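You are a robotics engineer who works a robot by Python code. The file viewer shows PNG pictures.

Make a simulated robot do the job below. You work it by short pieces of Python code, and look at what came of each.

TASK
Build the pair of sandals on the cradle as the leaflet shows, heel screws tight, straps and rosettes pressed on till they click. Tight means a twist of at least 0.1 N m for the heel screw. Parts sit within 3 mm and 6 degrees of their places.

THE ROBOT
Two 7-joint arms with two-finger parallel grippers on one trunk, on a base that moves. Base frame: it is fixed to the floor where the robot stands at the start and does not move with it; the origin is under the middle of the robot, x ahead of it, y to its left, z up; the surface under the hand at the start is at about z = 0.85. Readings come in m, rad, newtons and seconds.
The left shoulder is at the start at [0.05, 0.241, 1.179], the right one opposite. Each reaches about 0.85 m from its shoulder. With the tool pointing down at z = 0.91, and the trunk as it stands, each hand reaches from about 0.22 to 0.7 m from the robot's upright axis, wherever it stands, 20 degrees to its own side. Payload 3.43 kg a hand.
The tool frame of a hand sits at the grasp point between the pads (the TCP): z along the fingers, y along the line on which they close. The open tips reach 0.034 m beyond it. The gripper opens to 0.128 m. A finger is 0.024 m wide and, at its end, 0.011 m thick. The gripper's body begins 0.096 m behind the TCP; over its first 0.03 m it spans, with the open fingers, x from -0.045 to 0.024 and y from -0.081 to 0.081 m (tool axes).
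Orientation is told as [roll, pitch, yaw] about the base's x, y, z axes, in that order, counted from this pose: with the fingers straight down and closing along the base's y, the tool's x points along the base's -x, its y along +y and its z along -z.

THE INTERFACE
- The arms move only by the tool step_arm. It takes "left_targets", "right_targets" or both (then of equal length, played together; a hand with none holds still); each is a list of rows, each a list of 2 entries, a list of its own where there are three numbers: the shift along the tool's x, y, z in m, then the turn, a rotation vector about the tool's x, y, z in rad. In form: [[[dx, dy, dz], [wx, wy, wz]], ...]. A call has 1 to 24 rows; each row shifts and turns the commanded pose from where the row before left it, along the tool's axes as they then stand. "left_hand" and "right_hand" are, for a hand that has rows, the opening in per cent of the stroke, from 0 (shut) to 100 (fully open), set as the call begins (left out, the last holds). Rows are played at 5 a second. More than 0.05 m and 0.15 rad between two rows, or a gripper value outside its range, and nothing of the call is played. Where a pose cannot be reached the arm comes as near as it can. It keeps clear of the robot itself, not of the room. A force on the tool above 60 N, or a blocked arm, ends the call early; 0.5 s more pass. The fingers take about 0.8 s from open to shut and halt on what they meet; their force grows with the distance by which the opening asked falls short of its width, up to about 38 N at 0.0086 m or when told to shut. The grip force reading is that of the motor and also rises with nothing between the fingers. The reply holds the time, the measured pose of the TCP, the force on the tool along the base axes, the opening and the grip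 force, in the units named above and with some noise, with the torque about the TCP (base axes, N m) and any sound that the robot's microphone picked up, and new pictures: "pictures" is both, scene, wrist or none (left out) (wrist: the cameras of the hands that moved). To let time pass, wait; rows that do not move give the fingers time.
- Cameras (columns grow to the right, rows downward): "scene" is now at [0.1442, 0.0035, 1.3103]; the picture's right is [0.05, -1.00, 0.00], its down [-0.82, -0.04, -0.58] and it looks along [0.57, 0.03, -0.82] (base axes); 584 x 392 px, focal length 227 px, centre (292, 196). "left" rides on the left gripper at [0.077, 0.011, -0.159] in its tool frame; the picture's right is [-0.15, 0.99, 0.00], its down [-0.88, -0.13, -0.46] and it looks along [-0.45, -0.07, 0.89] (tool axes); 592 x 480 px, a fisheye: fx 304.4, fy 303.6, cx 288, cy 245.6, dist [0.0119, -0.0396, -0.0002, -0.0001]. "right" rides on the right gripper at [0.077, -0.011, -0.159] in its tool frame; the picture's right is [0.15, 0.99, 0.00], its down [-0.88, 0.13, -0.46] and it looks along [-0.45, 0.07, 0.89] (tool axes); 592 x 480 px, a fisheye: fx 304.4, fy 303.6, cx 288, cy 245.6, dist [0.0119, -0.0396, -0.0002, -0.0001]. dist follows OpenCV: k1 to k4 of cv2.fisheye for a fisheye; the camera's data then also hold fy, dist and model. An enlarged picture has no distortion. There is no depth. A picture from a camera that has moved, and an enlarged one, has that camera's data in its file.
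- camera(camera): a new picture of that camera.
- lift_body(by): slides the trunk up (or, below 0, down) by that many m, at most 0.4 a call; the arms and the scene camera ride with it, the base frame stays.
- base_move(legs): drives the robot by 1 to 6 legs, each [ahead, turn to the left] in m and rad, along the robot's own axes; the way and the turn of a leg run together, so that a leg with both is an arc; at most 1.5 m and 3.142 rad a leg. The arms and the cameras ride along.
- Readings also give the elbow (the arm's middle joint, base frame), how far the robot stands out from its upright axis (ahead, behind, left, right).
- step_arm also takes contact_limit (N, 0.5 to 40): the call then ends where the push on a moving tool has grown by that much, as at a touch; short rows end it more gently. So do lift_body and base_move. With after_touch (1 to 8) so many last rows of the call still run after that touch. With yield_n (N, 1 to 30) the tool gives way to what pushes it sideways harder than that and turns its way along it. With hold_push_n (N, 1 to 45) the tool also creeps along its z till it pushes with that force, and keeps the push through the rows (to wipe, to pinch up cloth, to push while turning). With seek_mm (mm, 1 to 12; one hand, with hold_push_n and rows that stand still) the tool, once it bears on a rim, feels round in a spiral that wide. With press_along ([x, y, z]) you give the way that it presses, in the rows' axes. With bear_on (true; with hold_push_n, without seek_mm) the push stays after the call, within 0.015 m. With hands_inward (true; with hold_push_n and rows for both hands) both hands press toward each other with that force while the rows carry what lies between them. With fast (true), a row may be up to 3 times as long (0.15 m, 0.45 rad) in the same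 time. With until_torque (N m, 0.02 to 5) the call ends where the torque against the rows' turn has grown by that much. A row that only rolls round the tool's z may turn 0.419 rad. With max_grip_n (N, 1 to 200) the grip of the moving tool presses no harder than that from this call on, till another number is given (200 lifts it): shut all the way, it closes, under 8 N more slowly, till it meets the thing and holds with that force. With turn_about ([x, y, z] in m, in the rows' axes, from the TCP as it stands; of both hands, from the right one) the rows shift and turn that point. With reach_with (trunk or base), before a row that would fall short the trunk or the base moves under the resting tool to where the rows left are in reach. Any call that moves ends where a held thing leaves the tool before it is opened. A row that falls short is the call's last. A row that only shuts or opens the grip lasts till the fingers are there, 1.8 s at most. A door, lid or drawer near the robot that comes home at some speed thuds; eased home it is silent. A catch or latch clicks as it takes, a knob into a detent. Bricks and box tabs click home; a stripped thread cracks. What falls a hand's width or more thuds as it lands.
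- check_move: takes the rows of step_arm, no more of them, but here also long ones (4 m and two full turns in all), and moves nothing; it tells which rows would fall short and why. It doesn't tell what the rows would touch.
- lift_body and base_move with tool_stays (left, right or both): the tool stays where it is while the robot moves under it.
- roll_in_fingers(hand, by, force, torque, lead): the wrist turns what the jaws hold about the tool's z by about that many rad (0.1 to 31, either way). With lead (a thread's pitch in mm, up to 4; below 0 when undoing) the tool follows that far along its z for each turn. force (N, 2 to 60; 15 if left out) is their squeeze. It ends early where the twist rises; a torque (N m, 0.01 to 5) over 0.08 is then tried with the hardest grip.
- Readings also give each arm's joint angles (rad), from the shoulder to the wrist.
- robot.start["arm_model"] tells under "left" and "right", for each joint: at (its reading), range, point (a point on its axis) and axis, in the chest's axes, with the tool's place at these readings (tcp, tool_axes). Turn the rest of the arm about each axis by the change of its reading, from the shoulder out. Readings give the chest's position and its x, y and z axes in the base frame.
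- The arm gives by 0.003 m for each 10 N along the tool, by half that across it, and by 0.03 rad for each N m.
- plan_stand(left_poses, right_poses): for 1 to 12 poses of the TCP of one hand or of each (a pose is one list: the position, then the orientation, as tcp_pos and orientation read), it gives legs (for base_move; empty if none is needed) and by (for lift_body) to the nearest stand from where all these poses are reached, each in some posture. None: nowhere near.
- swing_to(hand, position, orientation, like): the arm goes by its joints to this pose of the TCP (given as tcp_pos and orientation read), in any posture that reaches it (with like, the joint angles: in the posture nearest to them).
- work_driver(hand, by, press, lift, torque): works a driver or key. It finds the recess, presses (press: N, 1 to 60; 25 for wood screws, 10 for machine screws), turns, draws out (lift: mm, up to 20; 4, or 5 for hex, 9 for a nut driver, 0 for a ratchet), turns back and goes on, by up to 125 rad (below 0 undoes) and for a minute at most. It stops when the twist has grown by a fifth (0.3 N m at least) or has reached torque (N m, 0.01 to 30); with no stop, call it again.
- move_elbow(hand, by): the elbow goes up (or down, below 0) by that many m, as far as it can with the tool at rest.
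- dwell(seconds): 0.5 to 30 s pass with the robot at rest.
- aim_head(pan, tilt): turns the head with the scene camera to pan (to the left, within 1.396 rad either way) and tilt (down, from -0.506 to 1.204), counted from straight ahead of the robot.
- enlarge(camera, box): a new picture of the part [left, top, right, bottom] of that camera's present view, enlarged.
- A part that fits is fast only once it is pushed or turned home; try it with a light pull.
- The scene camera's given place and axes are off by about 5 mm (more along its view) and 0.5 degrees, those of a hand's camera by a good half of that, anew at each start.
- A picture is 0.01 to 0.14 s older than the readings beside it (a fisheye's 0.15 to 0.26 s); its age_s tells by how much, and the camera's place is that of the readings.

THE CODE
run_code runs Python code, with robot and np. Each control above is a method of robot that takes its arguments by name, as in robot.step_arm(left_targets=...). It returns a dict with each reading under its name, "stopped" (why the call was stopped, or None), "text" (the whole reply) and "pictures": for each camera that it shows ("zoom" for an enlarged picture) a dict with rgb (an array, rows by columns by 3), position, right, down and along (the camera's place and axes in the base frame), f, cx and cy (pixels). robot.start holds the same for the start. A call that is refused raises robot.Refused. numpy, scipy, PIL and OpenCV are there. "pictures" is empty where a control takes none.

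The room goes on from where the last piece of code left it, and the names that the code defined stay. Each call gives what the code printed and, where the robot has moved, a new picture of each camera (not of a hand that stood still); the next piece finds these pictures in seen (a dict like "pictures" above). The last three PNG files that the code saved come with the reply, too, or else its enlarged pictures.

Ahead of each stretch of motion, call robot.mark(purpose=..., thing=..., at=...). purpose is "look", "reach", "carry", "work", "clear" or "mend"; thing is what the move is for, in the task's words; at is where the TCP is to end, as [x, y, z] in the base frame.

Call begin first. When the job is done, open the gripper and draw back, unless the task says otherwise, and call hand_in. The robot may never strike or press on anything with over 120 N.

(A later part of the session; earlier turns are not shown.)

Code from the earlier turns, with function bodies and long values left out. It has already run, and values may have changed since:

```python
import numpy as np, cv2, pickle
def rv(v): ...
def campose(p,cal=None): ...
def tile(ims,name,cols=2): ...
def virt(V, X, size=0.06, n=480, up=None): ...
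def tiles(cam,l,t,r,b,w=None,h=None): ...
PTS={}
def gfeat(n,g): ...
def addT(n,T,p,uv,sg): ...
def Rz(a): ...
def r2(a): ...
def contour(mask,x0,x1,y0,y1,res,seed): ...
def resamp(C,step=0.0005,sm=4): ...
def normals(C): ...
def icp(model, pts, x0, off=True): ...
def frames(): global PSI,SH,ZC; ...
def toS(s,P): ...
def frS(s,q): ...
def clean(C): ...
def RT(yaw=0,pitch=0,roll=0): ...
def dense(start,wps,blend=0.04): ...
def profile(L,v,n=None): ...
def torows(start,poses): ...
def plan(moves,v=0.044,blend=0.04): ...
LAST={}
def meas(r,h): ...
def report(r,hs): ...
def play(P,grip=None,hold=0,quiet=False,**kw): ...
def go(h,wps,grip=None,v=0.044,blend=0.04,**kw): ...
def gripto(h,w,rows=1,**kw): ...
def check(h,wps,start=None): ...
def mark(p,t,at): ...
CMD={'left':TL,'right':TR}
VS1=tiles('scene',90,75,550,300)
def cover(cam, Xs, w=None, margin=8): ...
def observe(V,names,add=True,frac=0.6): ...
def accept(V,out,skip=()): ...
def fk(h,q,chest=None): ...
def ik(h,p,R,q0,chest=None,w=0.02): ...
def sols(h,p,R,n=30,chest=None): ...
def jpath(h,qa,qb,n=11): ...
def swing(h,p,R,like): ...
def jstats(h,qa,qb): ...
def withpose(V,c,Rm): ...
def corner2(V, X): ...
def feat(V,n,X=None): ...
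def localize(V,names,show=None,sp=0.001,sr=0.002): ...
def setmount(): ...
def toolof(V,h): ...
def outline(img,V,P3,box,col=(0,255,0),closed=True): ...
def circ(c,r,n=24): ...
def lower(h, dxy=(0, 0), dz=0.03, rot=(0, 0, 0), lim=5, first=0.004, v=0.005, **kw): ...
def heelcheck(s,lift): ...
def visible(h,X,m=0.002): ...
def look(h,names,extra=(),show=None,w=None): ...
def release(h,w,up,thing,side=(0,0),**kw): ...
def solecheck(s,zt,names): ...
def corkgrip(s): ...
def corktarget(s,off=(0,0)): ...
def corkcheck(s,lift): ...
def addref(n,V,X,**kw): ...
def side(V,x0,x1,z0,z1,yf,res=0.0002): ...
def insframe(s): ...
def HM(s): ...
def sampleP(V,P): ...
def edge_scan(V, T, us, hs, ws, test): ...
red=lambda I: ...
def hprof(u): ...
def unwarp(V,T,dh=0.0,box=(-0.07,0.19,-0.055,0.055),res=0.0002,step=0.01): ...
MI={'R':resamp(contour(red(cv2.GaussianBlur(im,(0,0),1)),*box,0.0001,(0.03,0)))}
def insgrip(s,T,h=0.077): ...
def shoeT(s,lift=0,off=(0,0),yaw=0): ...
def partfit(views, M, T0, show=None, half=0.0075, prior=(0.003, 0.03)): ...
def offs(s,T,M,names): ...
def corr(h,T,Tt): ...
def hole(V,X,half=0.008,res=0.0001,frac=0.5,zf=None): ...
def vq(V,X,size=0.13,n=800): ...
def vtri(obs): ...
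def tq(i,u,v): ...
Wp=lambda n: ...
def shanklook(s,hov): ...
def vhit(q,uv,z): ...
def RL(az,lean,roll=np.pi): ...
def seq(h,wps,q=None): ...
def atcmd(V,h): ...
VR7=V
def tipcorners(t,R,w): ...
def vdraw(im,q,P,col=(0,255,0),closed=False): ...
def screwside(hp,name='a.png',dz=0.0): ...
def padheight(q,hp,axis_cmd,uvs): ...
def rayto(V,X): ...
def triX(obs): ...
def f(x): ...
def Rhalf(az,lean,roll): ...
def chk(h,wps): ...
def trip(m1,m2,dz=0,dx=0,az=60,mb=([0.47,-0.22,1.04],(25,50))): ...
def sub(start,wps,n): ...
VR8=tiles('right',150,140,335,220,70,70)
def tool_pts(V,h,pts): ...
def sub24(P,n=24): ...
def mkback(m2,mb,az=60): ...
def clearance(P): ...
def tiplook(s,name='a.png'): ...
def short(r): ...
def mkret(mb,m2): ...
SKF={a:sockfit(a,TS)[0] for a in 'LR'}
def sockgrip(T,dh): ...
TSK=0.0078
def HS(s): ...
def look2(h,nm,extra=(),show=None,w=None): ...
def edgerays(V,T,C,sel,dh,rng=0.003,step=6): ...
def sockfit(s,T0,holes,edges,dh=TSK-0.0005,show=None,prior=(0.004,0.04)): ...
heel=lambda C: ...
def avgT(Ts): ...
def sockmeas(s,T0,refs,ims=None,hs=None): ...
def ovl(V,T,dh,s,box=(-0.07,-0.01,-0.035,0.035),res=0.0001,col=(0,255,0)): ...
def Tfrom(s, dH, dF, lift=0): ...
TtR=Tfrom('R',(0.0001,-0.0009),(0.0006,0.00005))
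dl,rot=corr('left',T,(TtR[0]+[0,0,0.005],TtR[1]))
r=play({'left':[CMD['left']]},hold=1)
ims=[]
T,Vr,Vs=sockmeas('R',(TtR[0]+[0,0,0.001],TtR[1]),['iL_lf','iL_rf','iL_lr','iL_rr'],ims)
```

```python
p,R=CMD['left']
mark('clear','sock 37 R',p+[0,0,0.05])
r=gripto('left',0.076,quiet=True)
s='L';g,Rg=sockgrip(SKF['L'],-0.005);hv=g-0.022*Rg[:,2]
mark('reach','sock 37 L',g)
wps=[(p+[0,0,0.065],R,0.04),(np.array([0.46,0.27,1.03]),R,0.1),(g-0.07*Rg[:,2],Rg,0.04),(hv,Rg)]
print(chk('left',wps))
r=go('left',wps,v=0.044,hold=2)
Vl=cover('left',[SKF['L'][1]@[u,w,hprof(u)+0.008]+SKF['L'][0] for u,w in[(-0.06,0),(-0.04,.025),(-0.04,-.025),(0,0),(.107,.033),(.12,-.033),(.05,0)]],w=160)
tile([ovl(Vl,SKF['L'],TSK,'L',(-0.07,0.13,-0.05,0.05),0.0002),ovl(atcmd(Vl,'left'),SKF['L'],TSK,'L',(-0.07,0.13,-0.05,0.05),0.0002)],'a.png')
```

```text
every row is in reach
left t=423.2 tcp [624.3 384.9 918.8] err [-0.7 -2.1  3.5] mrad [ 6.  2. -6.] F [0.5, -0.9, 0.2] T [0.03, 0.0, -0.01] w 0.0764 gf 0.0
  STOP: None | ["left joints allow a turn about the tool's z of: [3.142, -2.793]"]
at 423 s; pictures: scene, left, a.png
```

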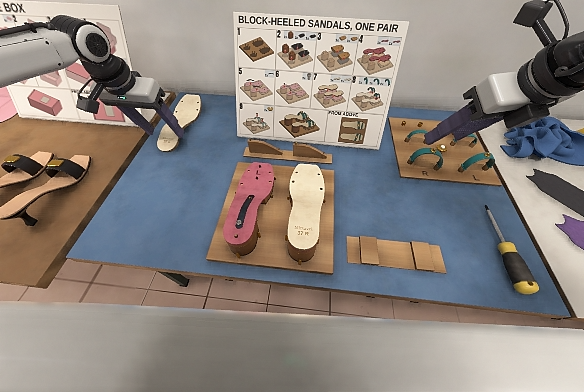

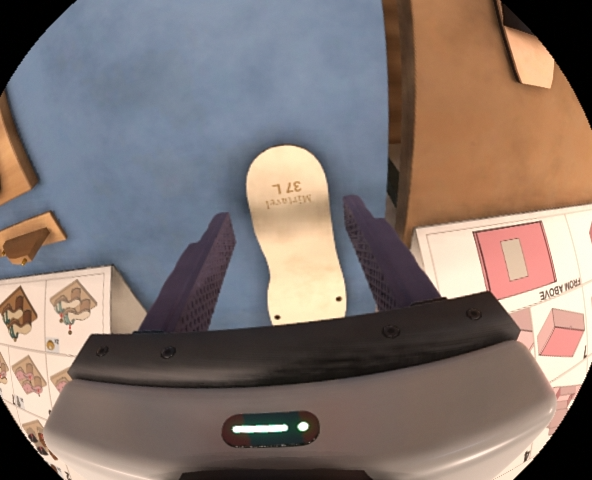

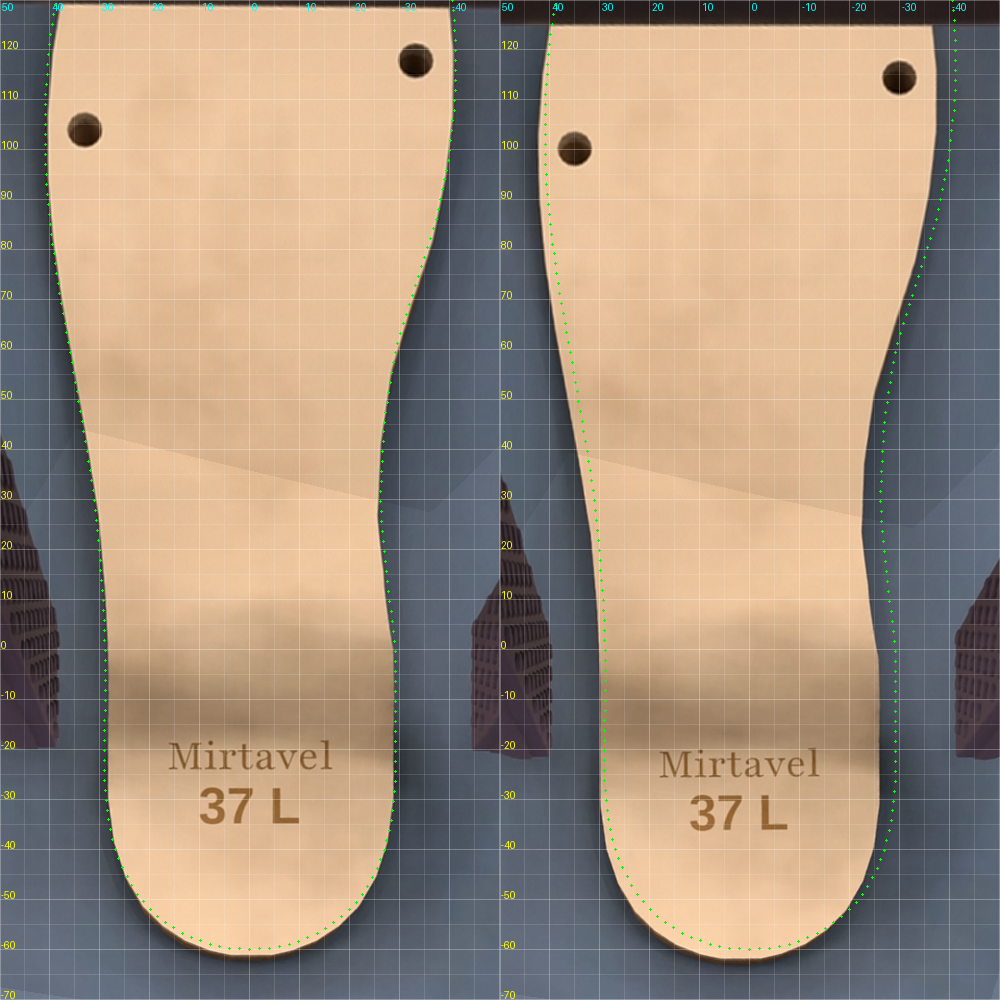

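```python
g2=g+[0,0.0012,0]+0.001*Rg[:,2]
r=go('left',[(g2,Rg)],v=0.012,contact_limit=8)
assert not r['stopped']
r=gripto('left',0.0,rows=1,max_grip_n=34)
assert 0.054<r['left_grip_width']<0.06
TtL=Tfrom('L',(-0.0009,-0.0013),(-0.0003,-0.0007));tgt,Rt=sockgrip(TtL,0.001)
hov=tgt+[0.0008,0.0012,0.016]
mark('carry','sock 37 L',tgt)
wps=[(g2+[-0.01,0,0.07],Rg,0.04),(np.array([0.44,0.32,1.02]),Rt,0.08),(np.r_[hov[:2],1.02],Rt,0.035),(hov,Rt)]
print(chk('left',wps))
r=go('left',wps,v=0.04,hold=2)
```

```text
left t=424.6 tcp [631.7 387.2 897.1] err [ 0.5 -0.6  4. ] mrad [ 5.  1. -4.] F [-0.1, -0.5, 0.6] T [-0.04, 0.01, 0.01] w 0.0764 gf 0.0
  STOP: None | ["left joints allow a turn about the tool's z of: [3.142, -2.793]"]
left t=425.7 tcp [631.7 387.1 897. ] err [ 0.5 -0.7  3.9] mrad [ 6.  1. -4.] F [0.0, 1.0, 0.3] T [0.0, -0.01, 0.04] w 0.0576 gf 33.4
  STOP: None | ["left joints allow a turn about the tool's z of: [3.142, -2.793]"]
every row is in reach
left t=429.3 tcp [343.9 117.3 980.5] err [-0.5  0.6  1.8] mrad [ 5. -2. -7.] F [0.4, -0.3, -0.4] T [0.0, 0.0, 0.04] w 0.0576 gf 33.2
  STOP: None | ["left joints allow a turn about the tool's z of: [4.363, -1.571]"]
at 429 s; pictures: scene, left
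```

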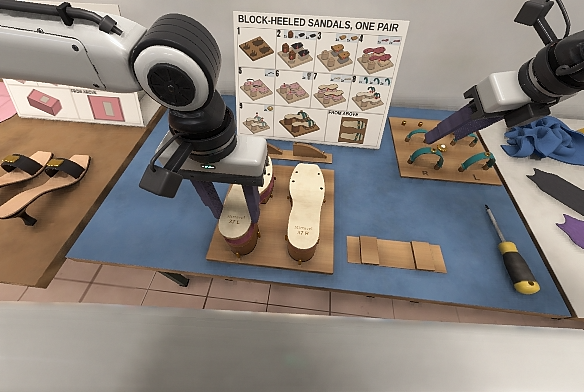

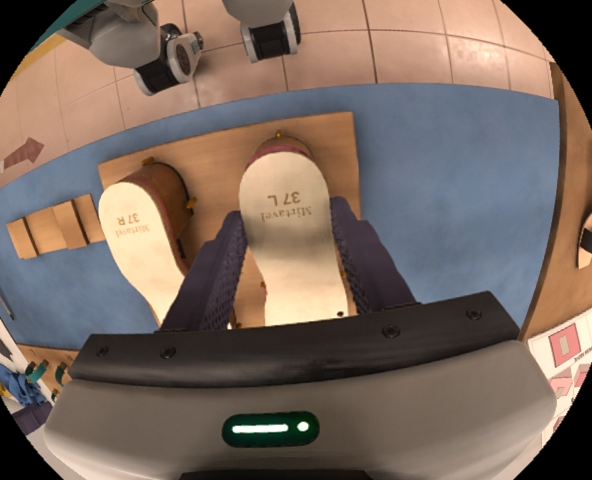

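```python
cR,RmR=campose(Vr[0])
MR_=HS('R');XR={k:TtR[1]@(MR_[k]+[0,0,0.001])+TtR[0] for k in MR_}
Vs=cover('scene',list(XR.values()));V2=cover('right',list(XR.values()));print(np.round((campose(V2[0])[0]-cR)*1000,2))
V2=withpose(V2,cR,RmR);ims=[]
for k in XR:
    a,i1,_=hole(Vs,XR[k],frac=0.7,half=0.007);b,i2,_=hole(V2,XR[k],frac=0.7,half=0.007);ims+=[i1,i2]
    X,e=triX([(Vs,a),(V2,b)]);print(k,np.round(toS('R',X)*1000,2),e);PTS['sR_'+k]=X
tile(ims,'c.png',8)
T0=(TtL[0]+[0,0.001,0.018],TtL[1])
ims=[];T,Vr,Vs=sockmeas('L',T0,['sR_lf','sR_rf','sR_lr','sR_rr'],ims);tile(ims,'b.png',8)
tile([virt(Vr,frS('L',[0.13,0.0,0.03]),0.16,660),ovl(Vs,T,TSK-0.0005,'L')],'a.png')
```

```text
[-1.85  1.2   0.66]
rf [150.73 -25.66  27.18] [0.01, 0.01]
lf [150.45  28.42  27.07] [0.01, 0.01]
rr [107.79 -33.6   27.19] [0.03, 0.03]
lr [121.44  33.56  27.06] [0.0, 0.0]
cam corr [ 1.68 -0.98 -0.56 -1.56 -1.81 -1.17] res {'sR_lf': 0.03, 'sR_rf': 0.01, 'sR_lr': 0.01, 'sR_rr': 0.02}
tool-cmd [-1.94 -0.05  1.47] mrad [-0.8 -4.  -4.3]
holes [('lf', 0.2, np.float64(6.0)), ('rf', 0.09, np.float64(6.0)), ('lr', 0.09, np.float64(7.0)), ('rr', 0.1, np.float64(7.0))] edges [(28, 0.01, 0.13), (7, 0.02, 0.07), (10, 0.04, 0.43)] off 0.23
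  d [-0.01 -0.   17.9 ]  m [ 0.21  0.89 18.81]  t [ 0.21  1.05 19.02]  rot mrad [ 3.9 -5.3  4.2]
at 429 s; pictures: c.png, b.png, a.png
```

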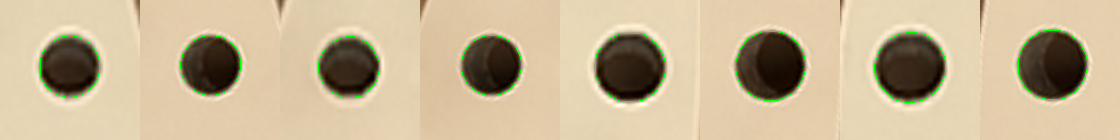

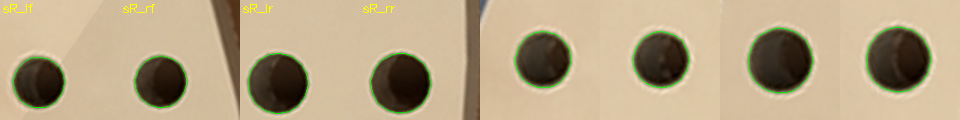

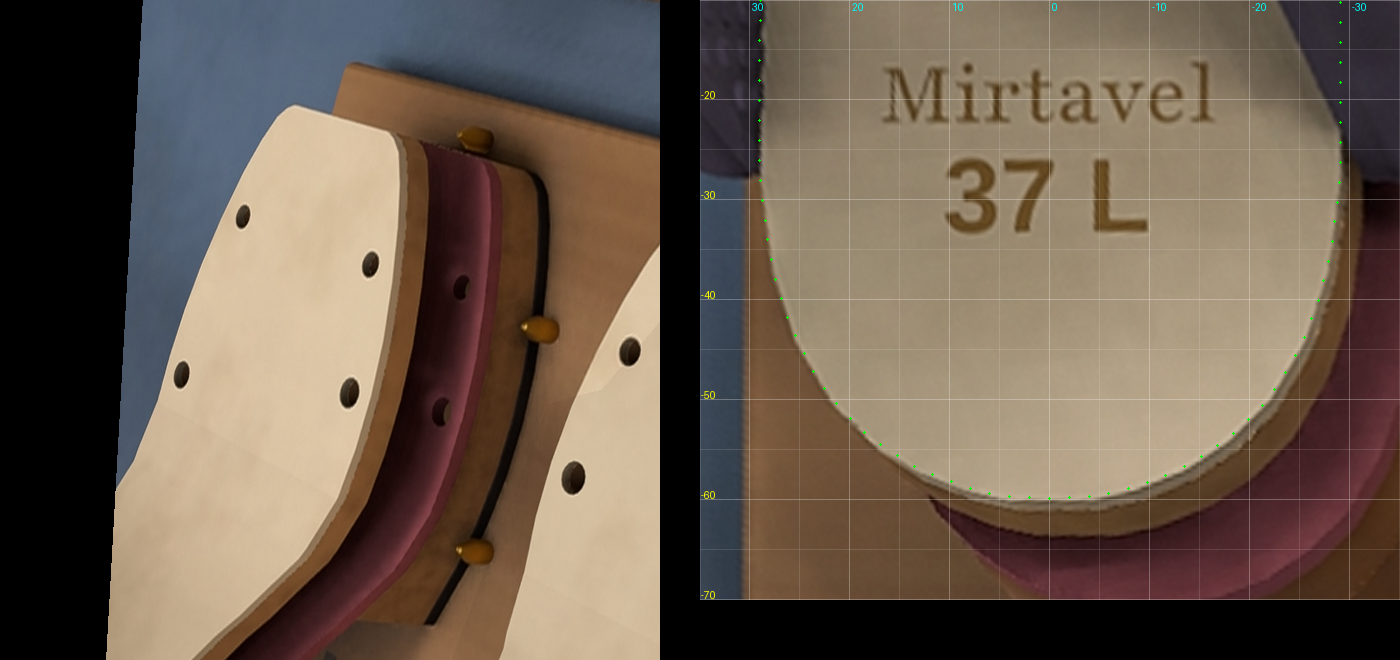

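```python
dl,rot=corr('left',T,(TtL[0]+[0,0,0.010],TtL[1]))
rot[:2]*=0.6
p,R=CMD['left'];r=go('left',[(p+dl,rv(rot)@R)],v=0.006,contact_limit=4,hold=2)
ims=[];T,Vr,Vs=sockmeas('L',(TtL[0]+[0,0,0.010],TtL[1]),['sR_lf','sR_rf','sR_lr','sR_rr'],ims)
tile([virt(Vr,frS('L',[0.13,0.0,0.03]),0.16,660),ovl(Vs,T,TSK-0.0005,'L'),ovl(Vs,shoeT('L'),-0.0005,'L',col=(0,255,255))[:, 100:]],'a.png',3)
```

```text
corr [-0.49 -1.17 -8.07] [-3.5  5.5 -1. ]
left t=430.4 tcp [342.9 114.9 971.6] err [-1.1 -0.6  0.9] mrad [ 7. -6. -6.] F [-0.2, 0.3, -0.4] T [0.02, 0.01, -0.03] w 0.0576 gf 33.7
  STOP: None | ["left joints allow a turn about the tool's z of: [4.363, -1.571]"]
cam corr [ 1.71 -1.24 -0.62 -1.65 -1.79 -1.31] res {'sR_lf': 0.03, 'sR_rf': 0.02, 'sR_lr': 0.0, 'sR_rr': 0.02}
tool-cmd [-1.94 -0.26  1.41] mrad [-1.  -3.8 -4.5]
holes [('lf', 0.24, np.float64(6.0)), ('rf', 0.08, np.float64(6.0)), ('lr', 0.08, np.float64(7.0)), ('rr', 0.14, np.float64(7.0))] edges [(28, 0.01, 0.16), (7, -0.02, 0.07), (13, 0.05, 0.31)] off 0.27
  d [-0.8  -1.64 10.01]  m [-0.52 -0.76 11.19]  t [-0.52 -0.62 11.45]  rot mrad [ 5.7 -6.8  3.7]
at 430 s; pictures: scene, left
```

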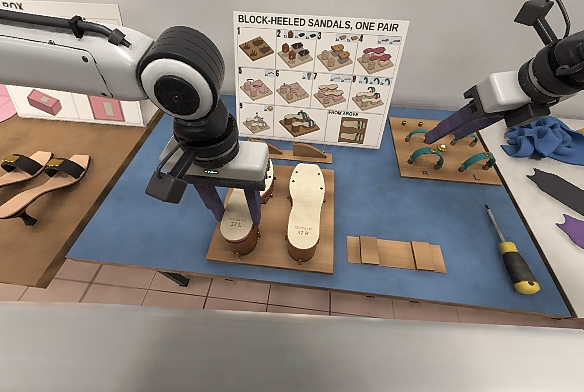

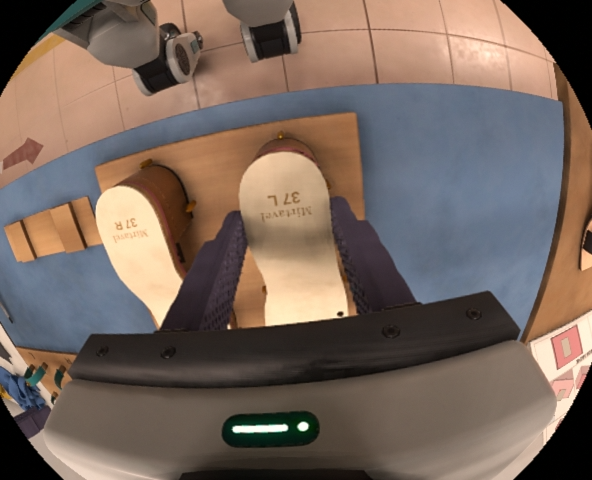

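```python
r=lower('left',(0.0002,0.0003),0.014,rot=(0,0.003,0),lim=7,first=0.002,v=0.003)
print(np.round(toS('L',meas(LAST,'left')[0])*1000,1))
r=play({'left':[CMD['left']]},hold=1,quiet=True)
ims=[];T,Vr,Vs=sockmeas('L',(TtL[0]+[0,0,0.001],TtL[1]),['sR_lf','sR_rf','sR_lr','sR_rr'],ims)
tile([virt(Vr,frS('L',[0.13,0.0,0.03]),0.16,660),virt(Vs,frS('L',[-0.03,0.0,0.06]),0.1,660)],'a.png')
```

```text
left t=432.4 tcp [344.7 115.5 962.6] err [ 0.5 -0.3  5.9] mrad [ 7. -6. -5.] F [0.5, 0.1, 0.4] T [-0.06, -0.19, 0.04] w 0.0576 gf 33.2
  STOP: stopped in row 6 (left hand): the force on the tool changed by as much as was asked; the commanded pose now lies on the row's line, as far along as the tool got | ["left joints allow a turn about the tool's z of: [4.363, -1.571]", "stopped in row 6 (left hand): the force on the tool changed by as much as was asked; the commanded pose now lies on the row's line, as far along as the tool got"]
[-12.5  -1.1  97.1]
cam corr [ 1.8  -1.26 -0.58 -1.62 -1.83 -1.12] res {'sR_lf': 0.02, 'sR_rf': 0.01, 'sR_lr': 0.0, 'sR_rr': 0.02}
tool-cmd [-1.91 -0.27  1.55] mrad [-1.  -4.  -4.3]
holes [('lf', 0.16, np.float64(6.0)), ('rf', 0.09, np.float64(6.0)), ('lr', 0.11, np.float64(7.0)), ('rr', 0.09, np.float64(7.0))] edges [(28, -0.05, 0.12), (7, -0.0, 0.04), (14, 0.01, 0.26)] off 0.2
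  d [ 0.28 -1.09  0.18]  m [ 0.4  -0.38  0.7 ]  t [ 0.4  -0.24  0.81]  rot mrad [ 1.5 -3.   3.7]
at 433 s; pictures: scene, left, a.png
```

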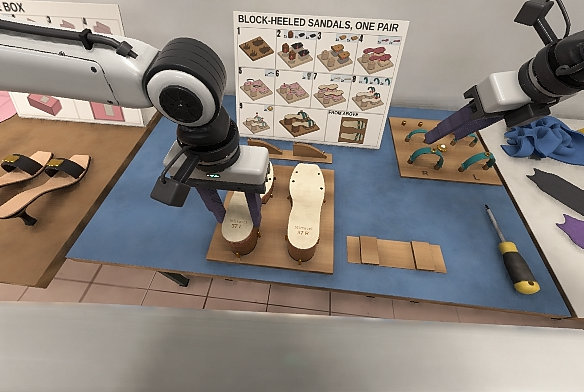

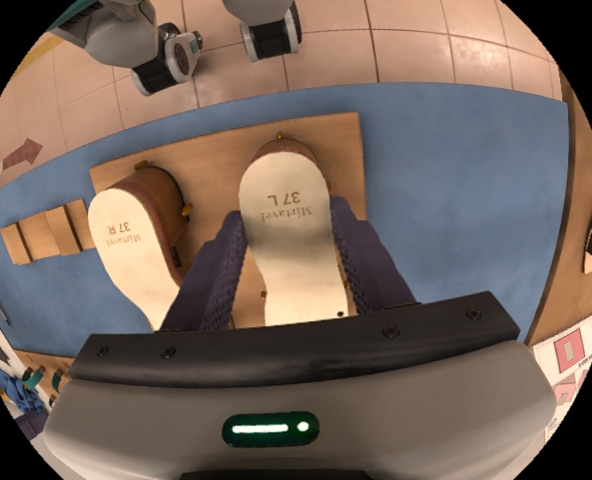

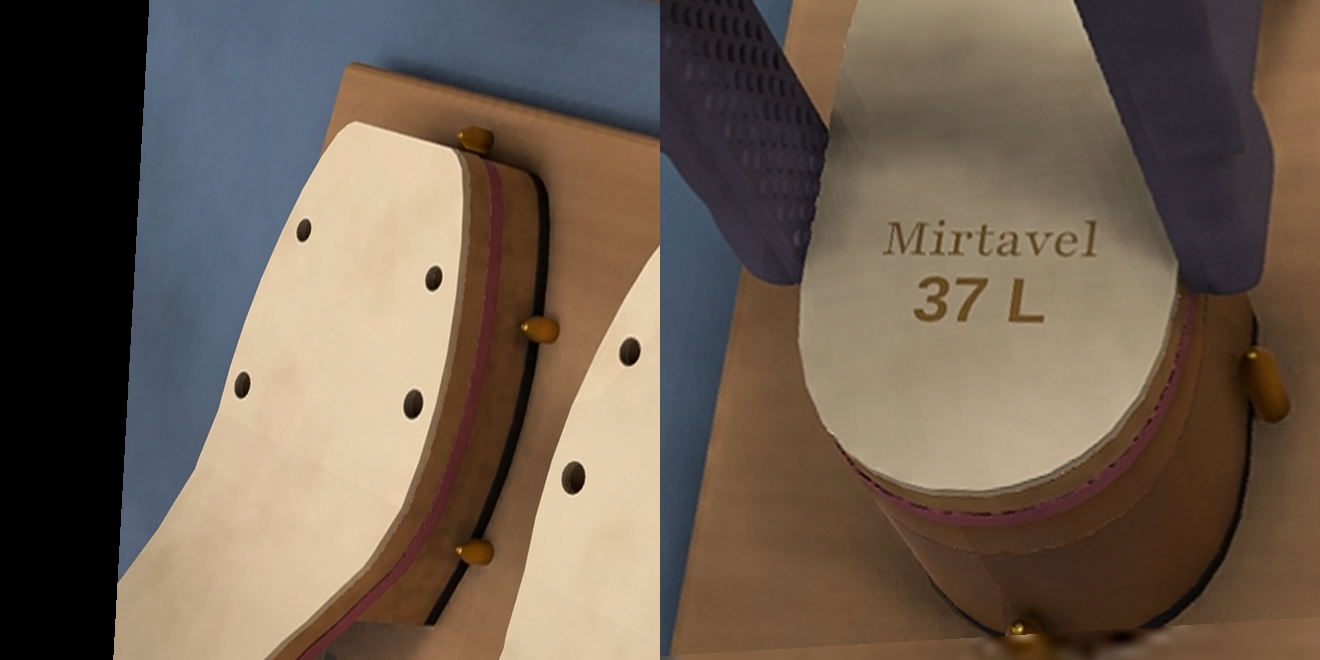

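```python
cR,RmR=campose(Vr[0])
VB=withpose(tiles('right',265,60,490,290,80,80),cR,RmR)
VBs=tiles('scene',385,105,510,190)
SC={'wR':(0.571,-0.33,0.895),'wL':(0.565,-0.46,0.895),'n1':(0.668,-0.337,0.885),'n2':(0.66,-0.467,0.885),'r1':(0.63,-0.40,0.87),'r2':(0.70,-0.465,0.87)}
tile([virt(VB,SC[k],0.11,640) for k in ('wR','wL','n1')]+[virt(VBs,SC[k],0.11,640) for k in ('wR','wL','n1')],'a.png',3)
tile([virt(VB,SC[k],0.11 if k=='n2' else 0.07,640) for k in ('n2','r1','r2')]+[virt(VBs,SC[k],0.11 if k=='n2' else 0.07,640) for k in ('n2','r1','r2')],'b.png',3)
for n in ['VS1','VR3','VR6','VR7','VR8','VL0','VR4','VR5','VR0','VR1','VR2']:
    print(n,len(globals()[n]),np.round(campose(globals()[n][0])[0],3),np.round(campose(globals()[n][0])[1][:,2],2))
```

```text
VS1 21 [0.139 0.008 1.315] [ 0.57  0.02 -0.82]
VR3 14 [ 0.495 -0.172  1.076] [ 0.46 -0.01 -0.89]
VR6 5 [ 0.427 -0.244  1.161] [ 0.43 -0.17 -0.89]
VR7 5 [ 0.723 -0.301  1.101] [ 0.03 -0.07 -1.  ]
VR8 7 [ 0.183 -0.415  1.018] [ 0.85 -0.12 -0.51]
VL0 25 [0.359 0.075 1.263] [ 0.45 -0.07 -0.89]
VR4 3 [ 0.367 -0.32   1.046] [ 0.44  0.12 -0.89]
VR5 3 [ 0.427 -0.244  1.161] [ 0.43 -0.17 -0.89]
VR0 16 [ 0.216 -0.245  1.264] [ 0.45  0.07 -0.89]
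VR1 9 [ 0.271 -0.385  1.146] [ 0.43  0.16 -0.89]
VR2 10 [ 0.27  -0.385  1.074] [ 0.43  0.16 -0.89]
at 433 s; pictures: a.png, b.png
```

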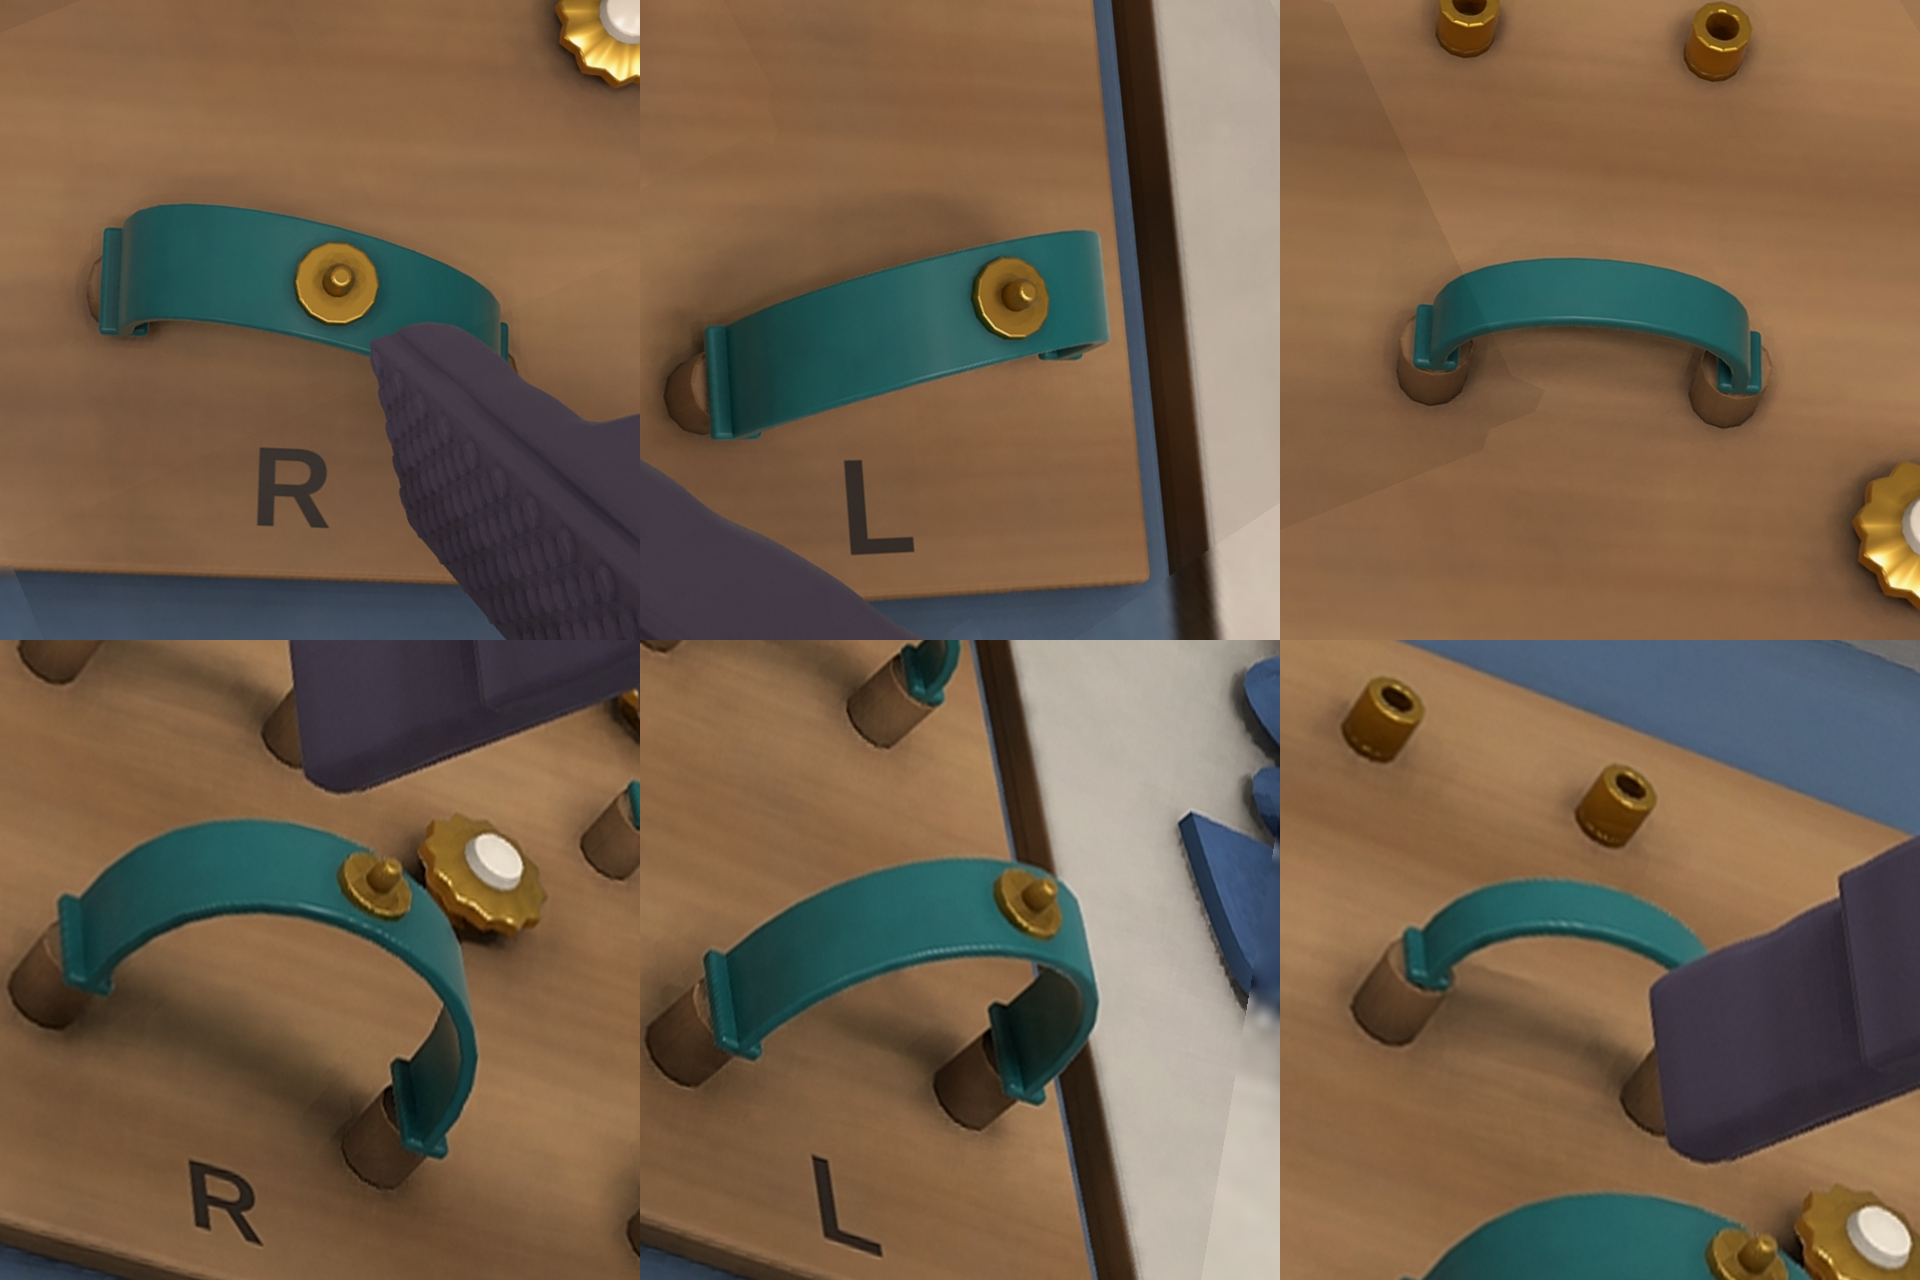

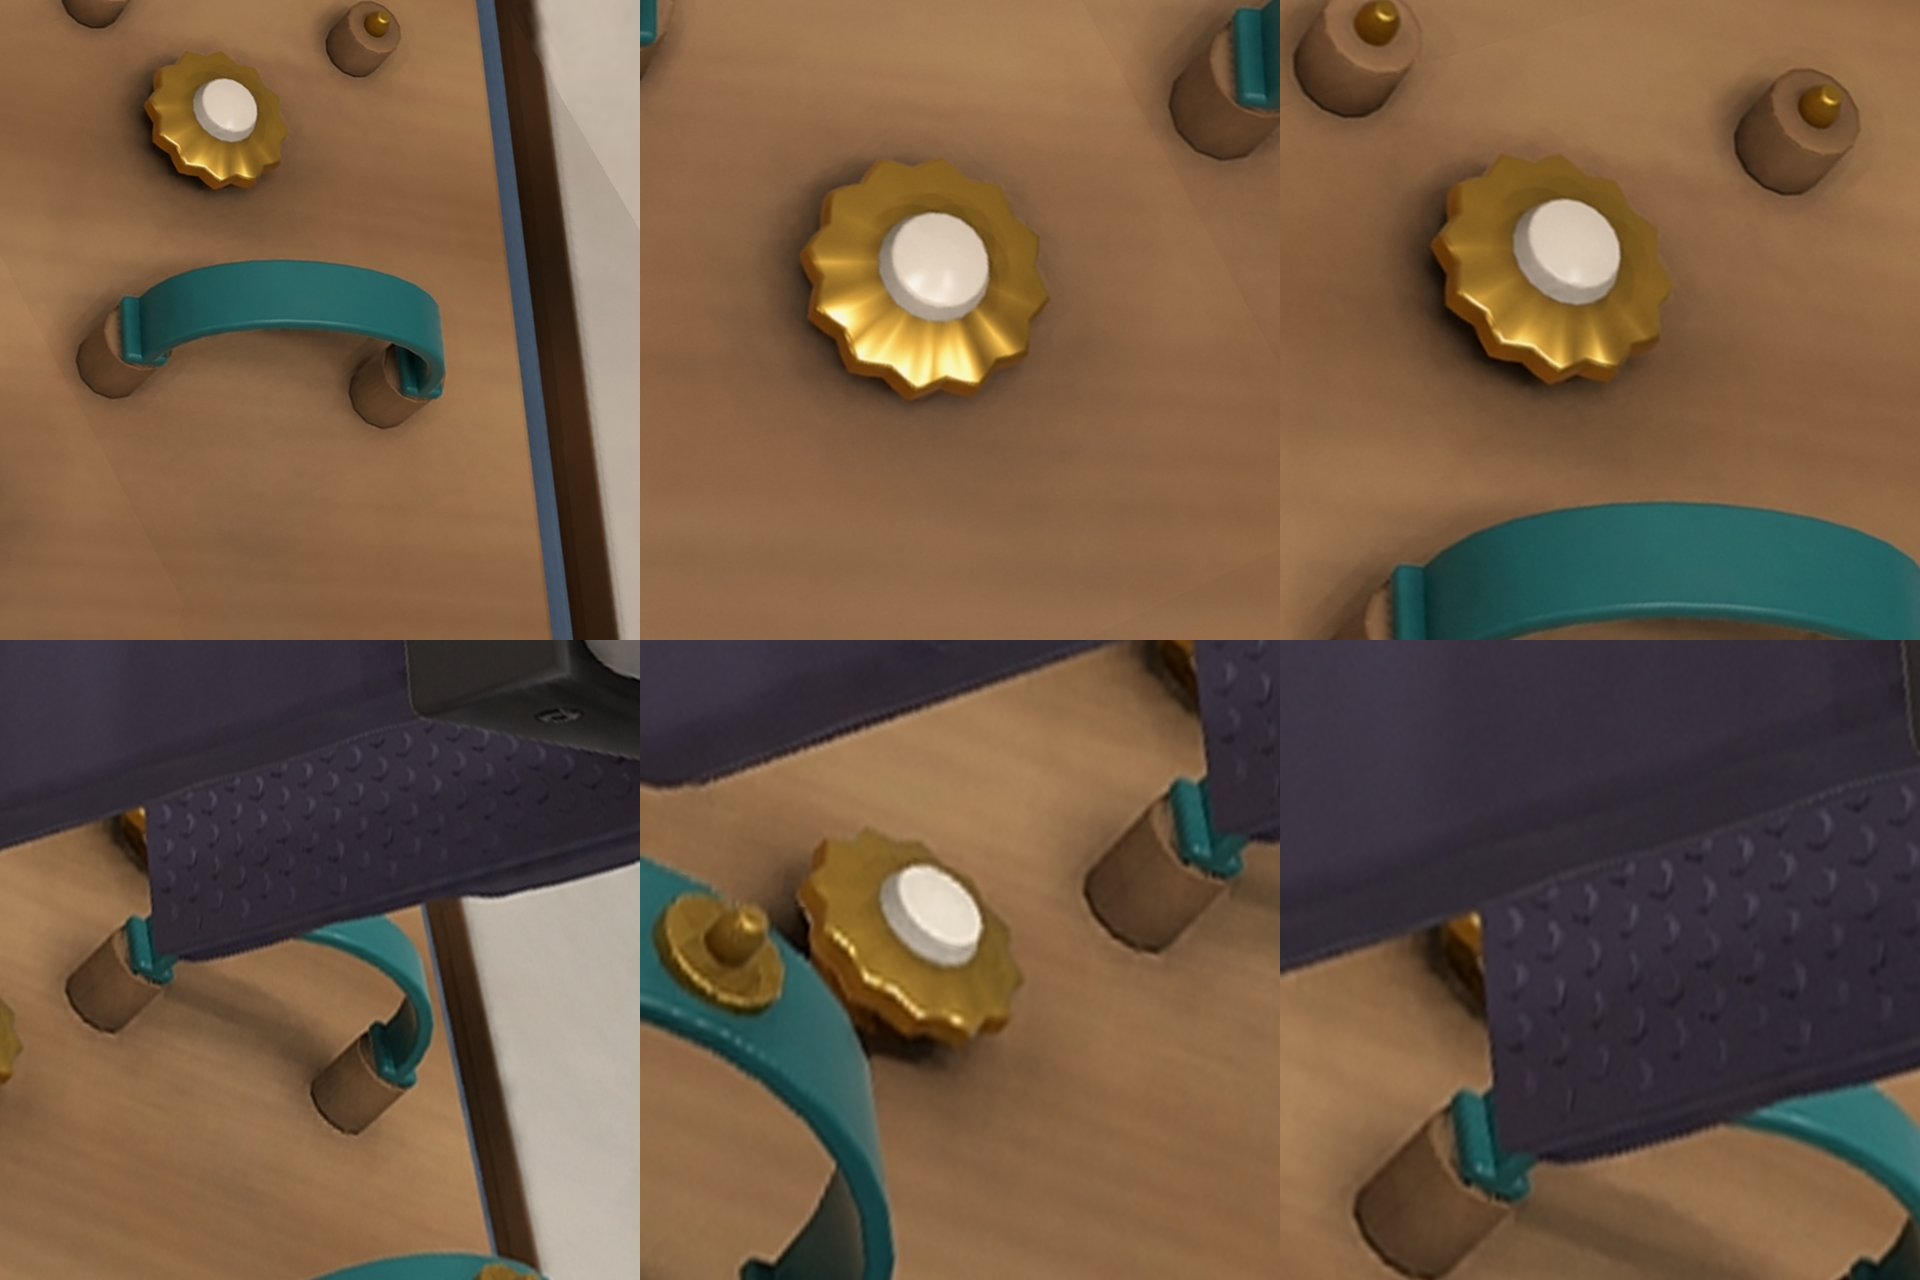

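```python
tile([virt(VR8,SC[k],0.10,640,up=[0,0,1]) for k in ('wR','wL','n1')]+[virt(VS1,SC[k],0.10,640) for k in ('n1','n2')]+[virt(VR8,SC['n2'],0.10,640,up=[0,0,1])],'a.png',3)
tile([virt(VR7,SC[k],0.10,640) for k in ('wR','wL','n1','n2')]+[virt(VR8,SC['r1'],0.06,640,up=[0,0,1]),virt(VS1,SC['r2'],0.06,640)],'b.png',3)
```

```text
at 433 s; pictures: a.png, b.png
```

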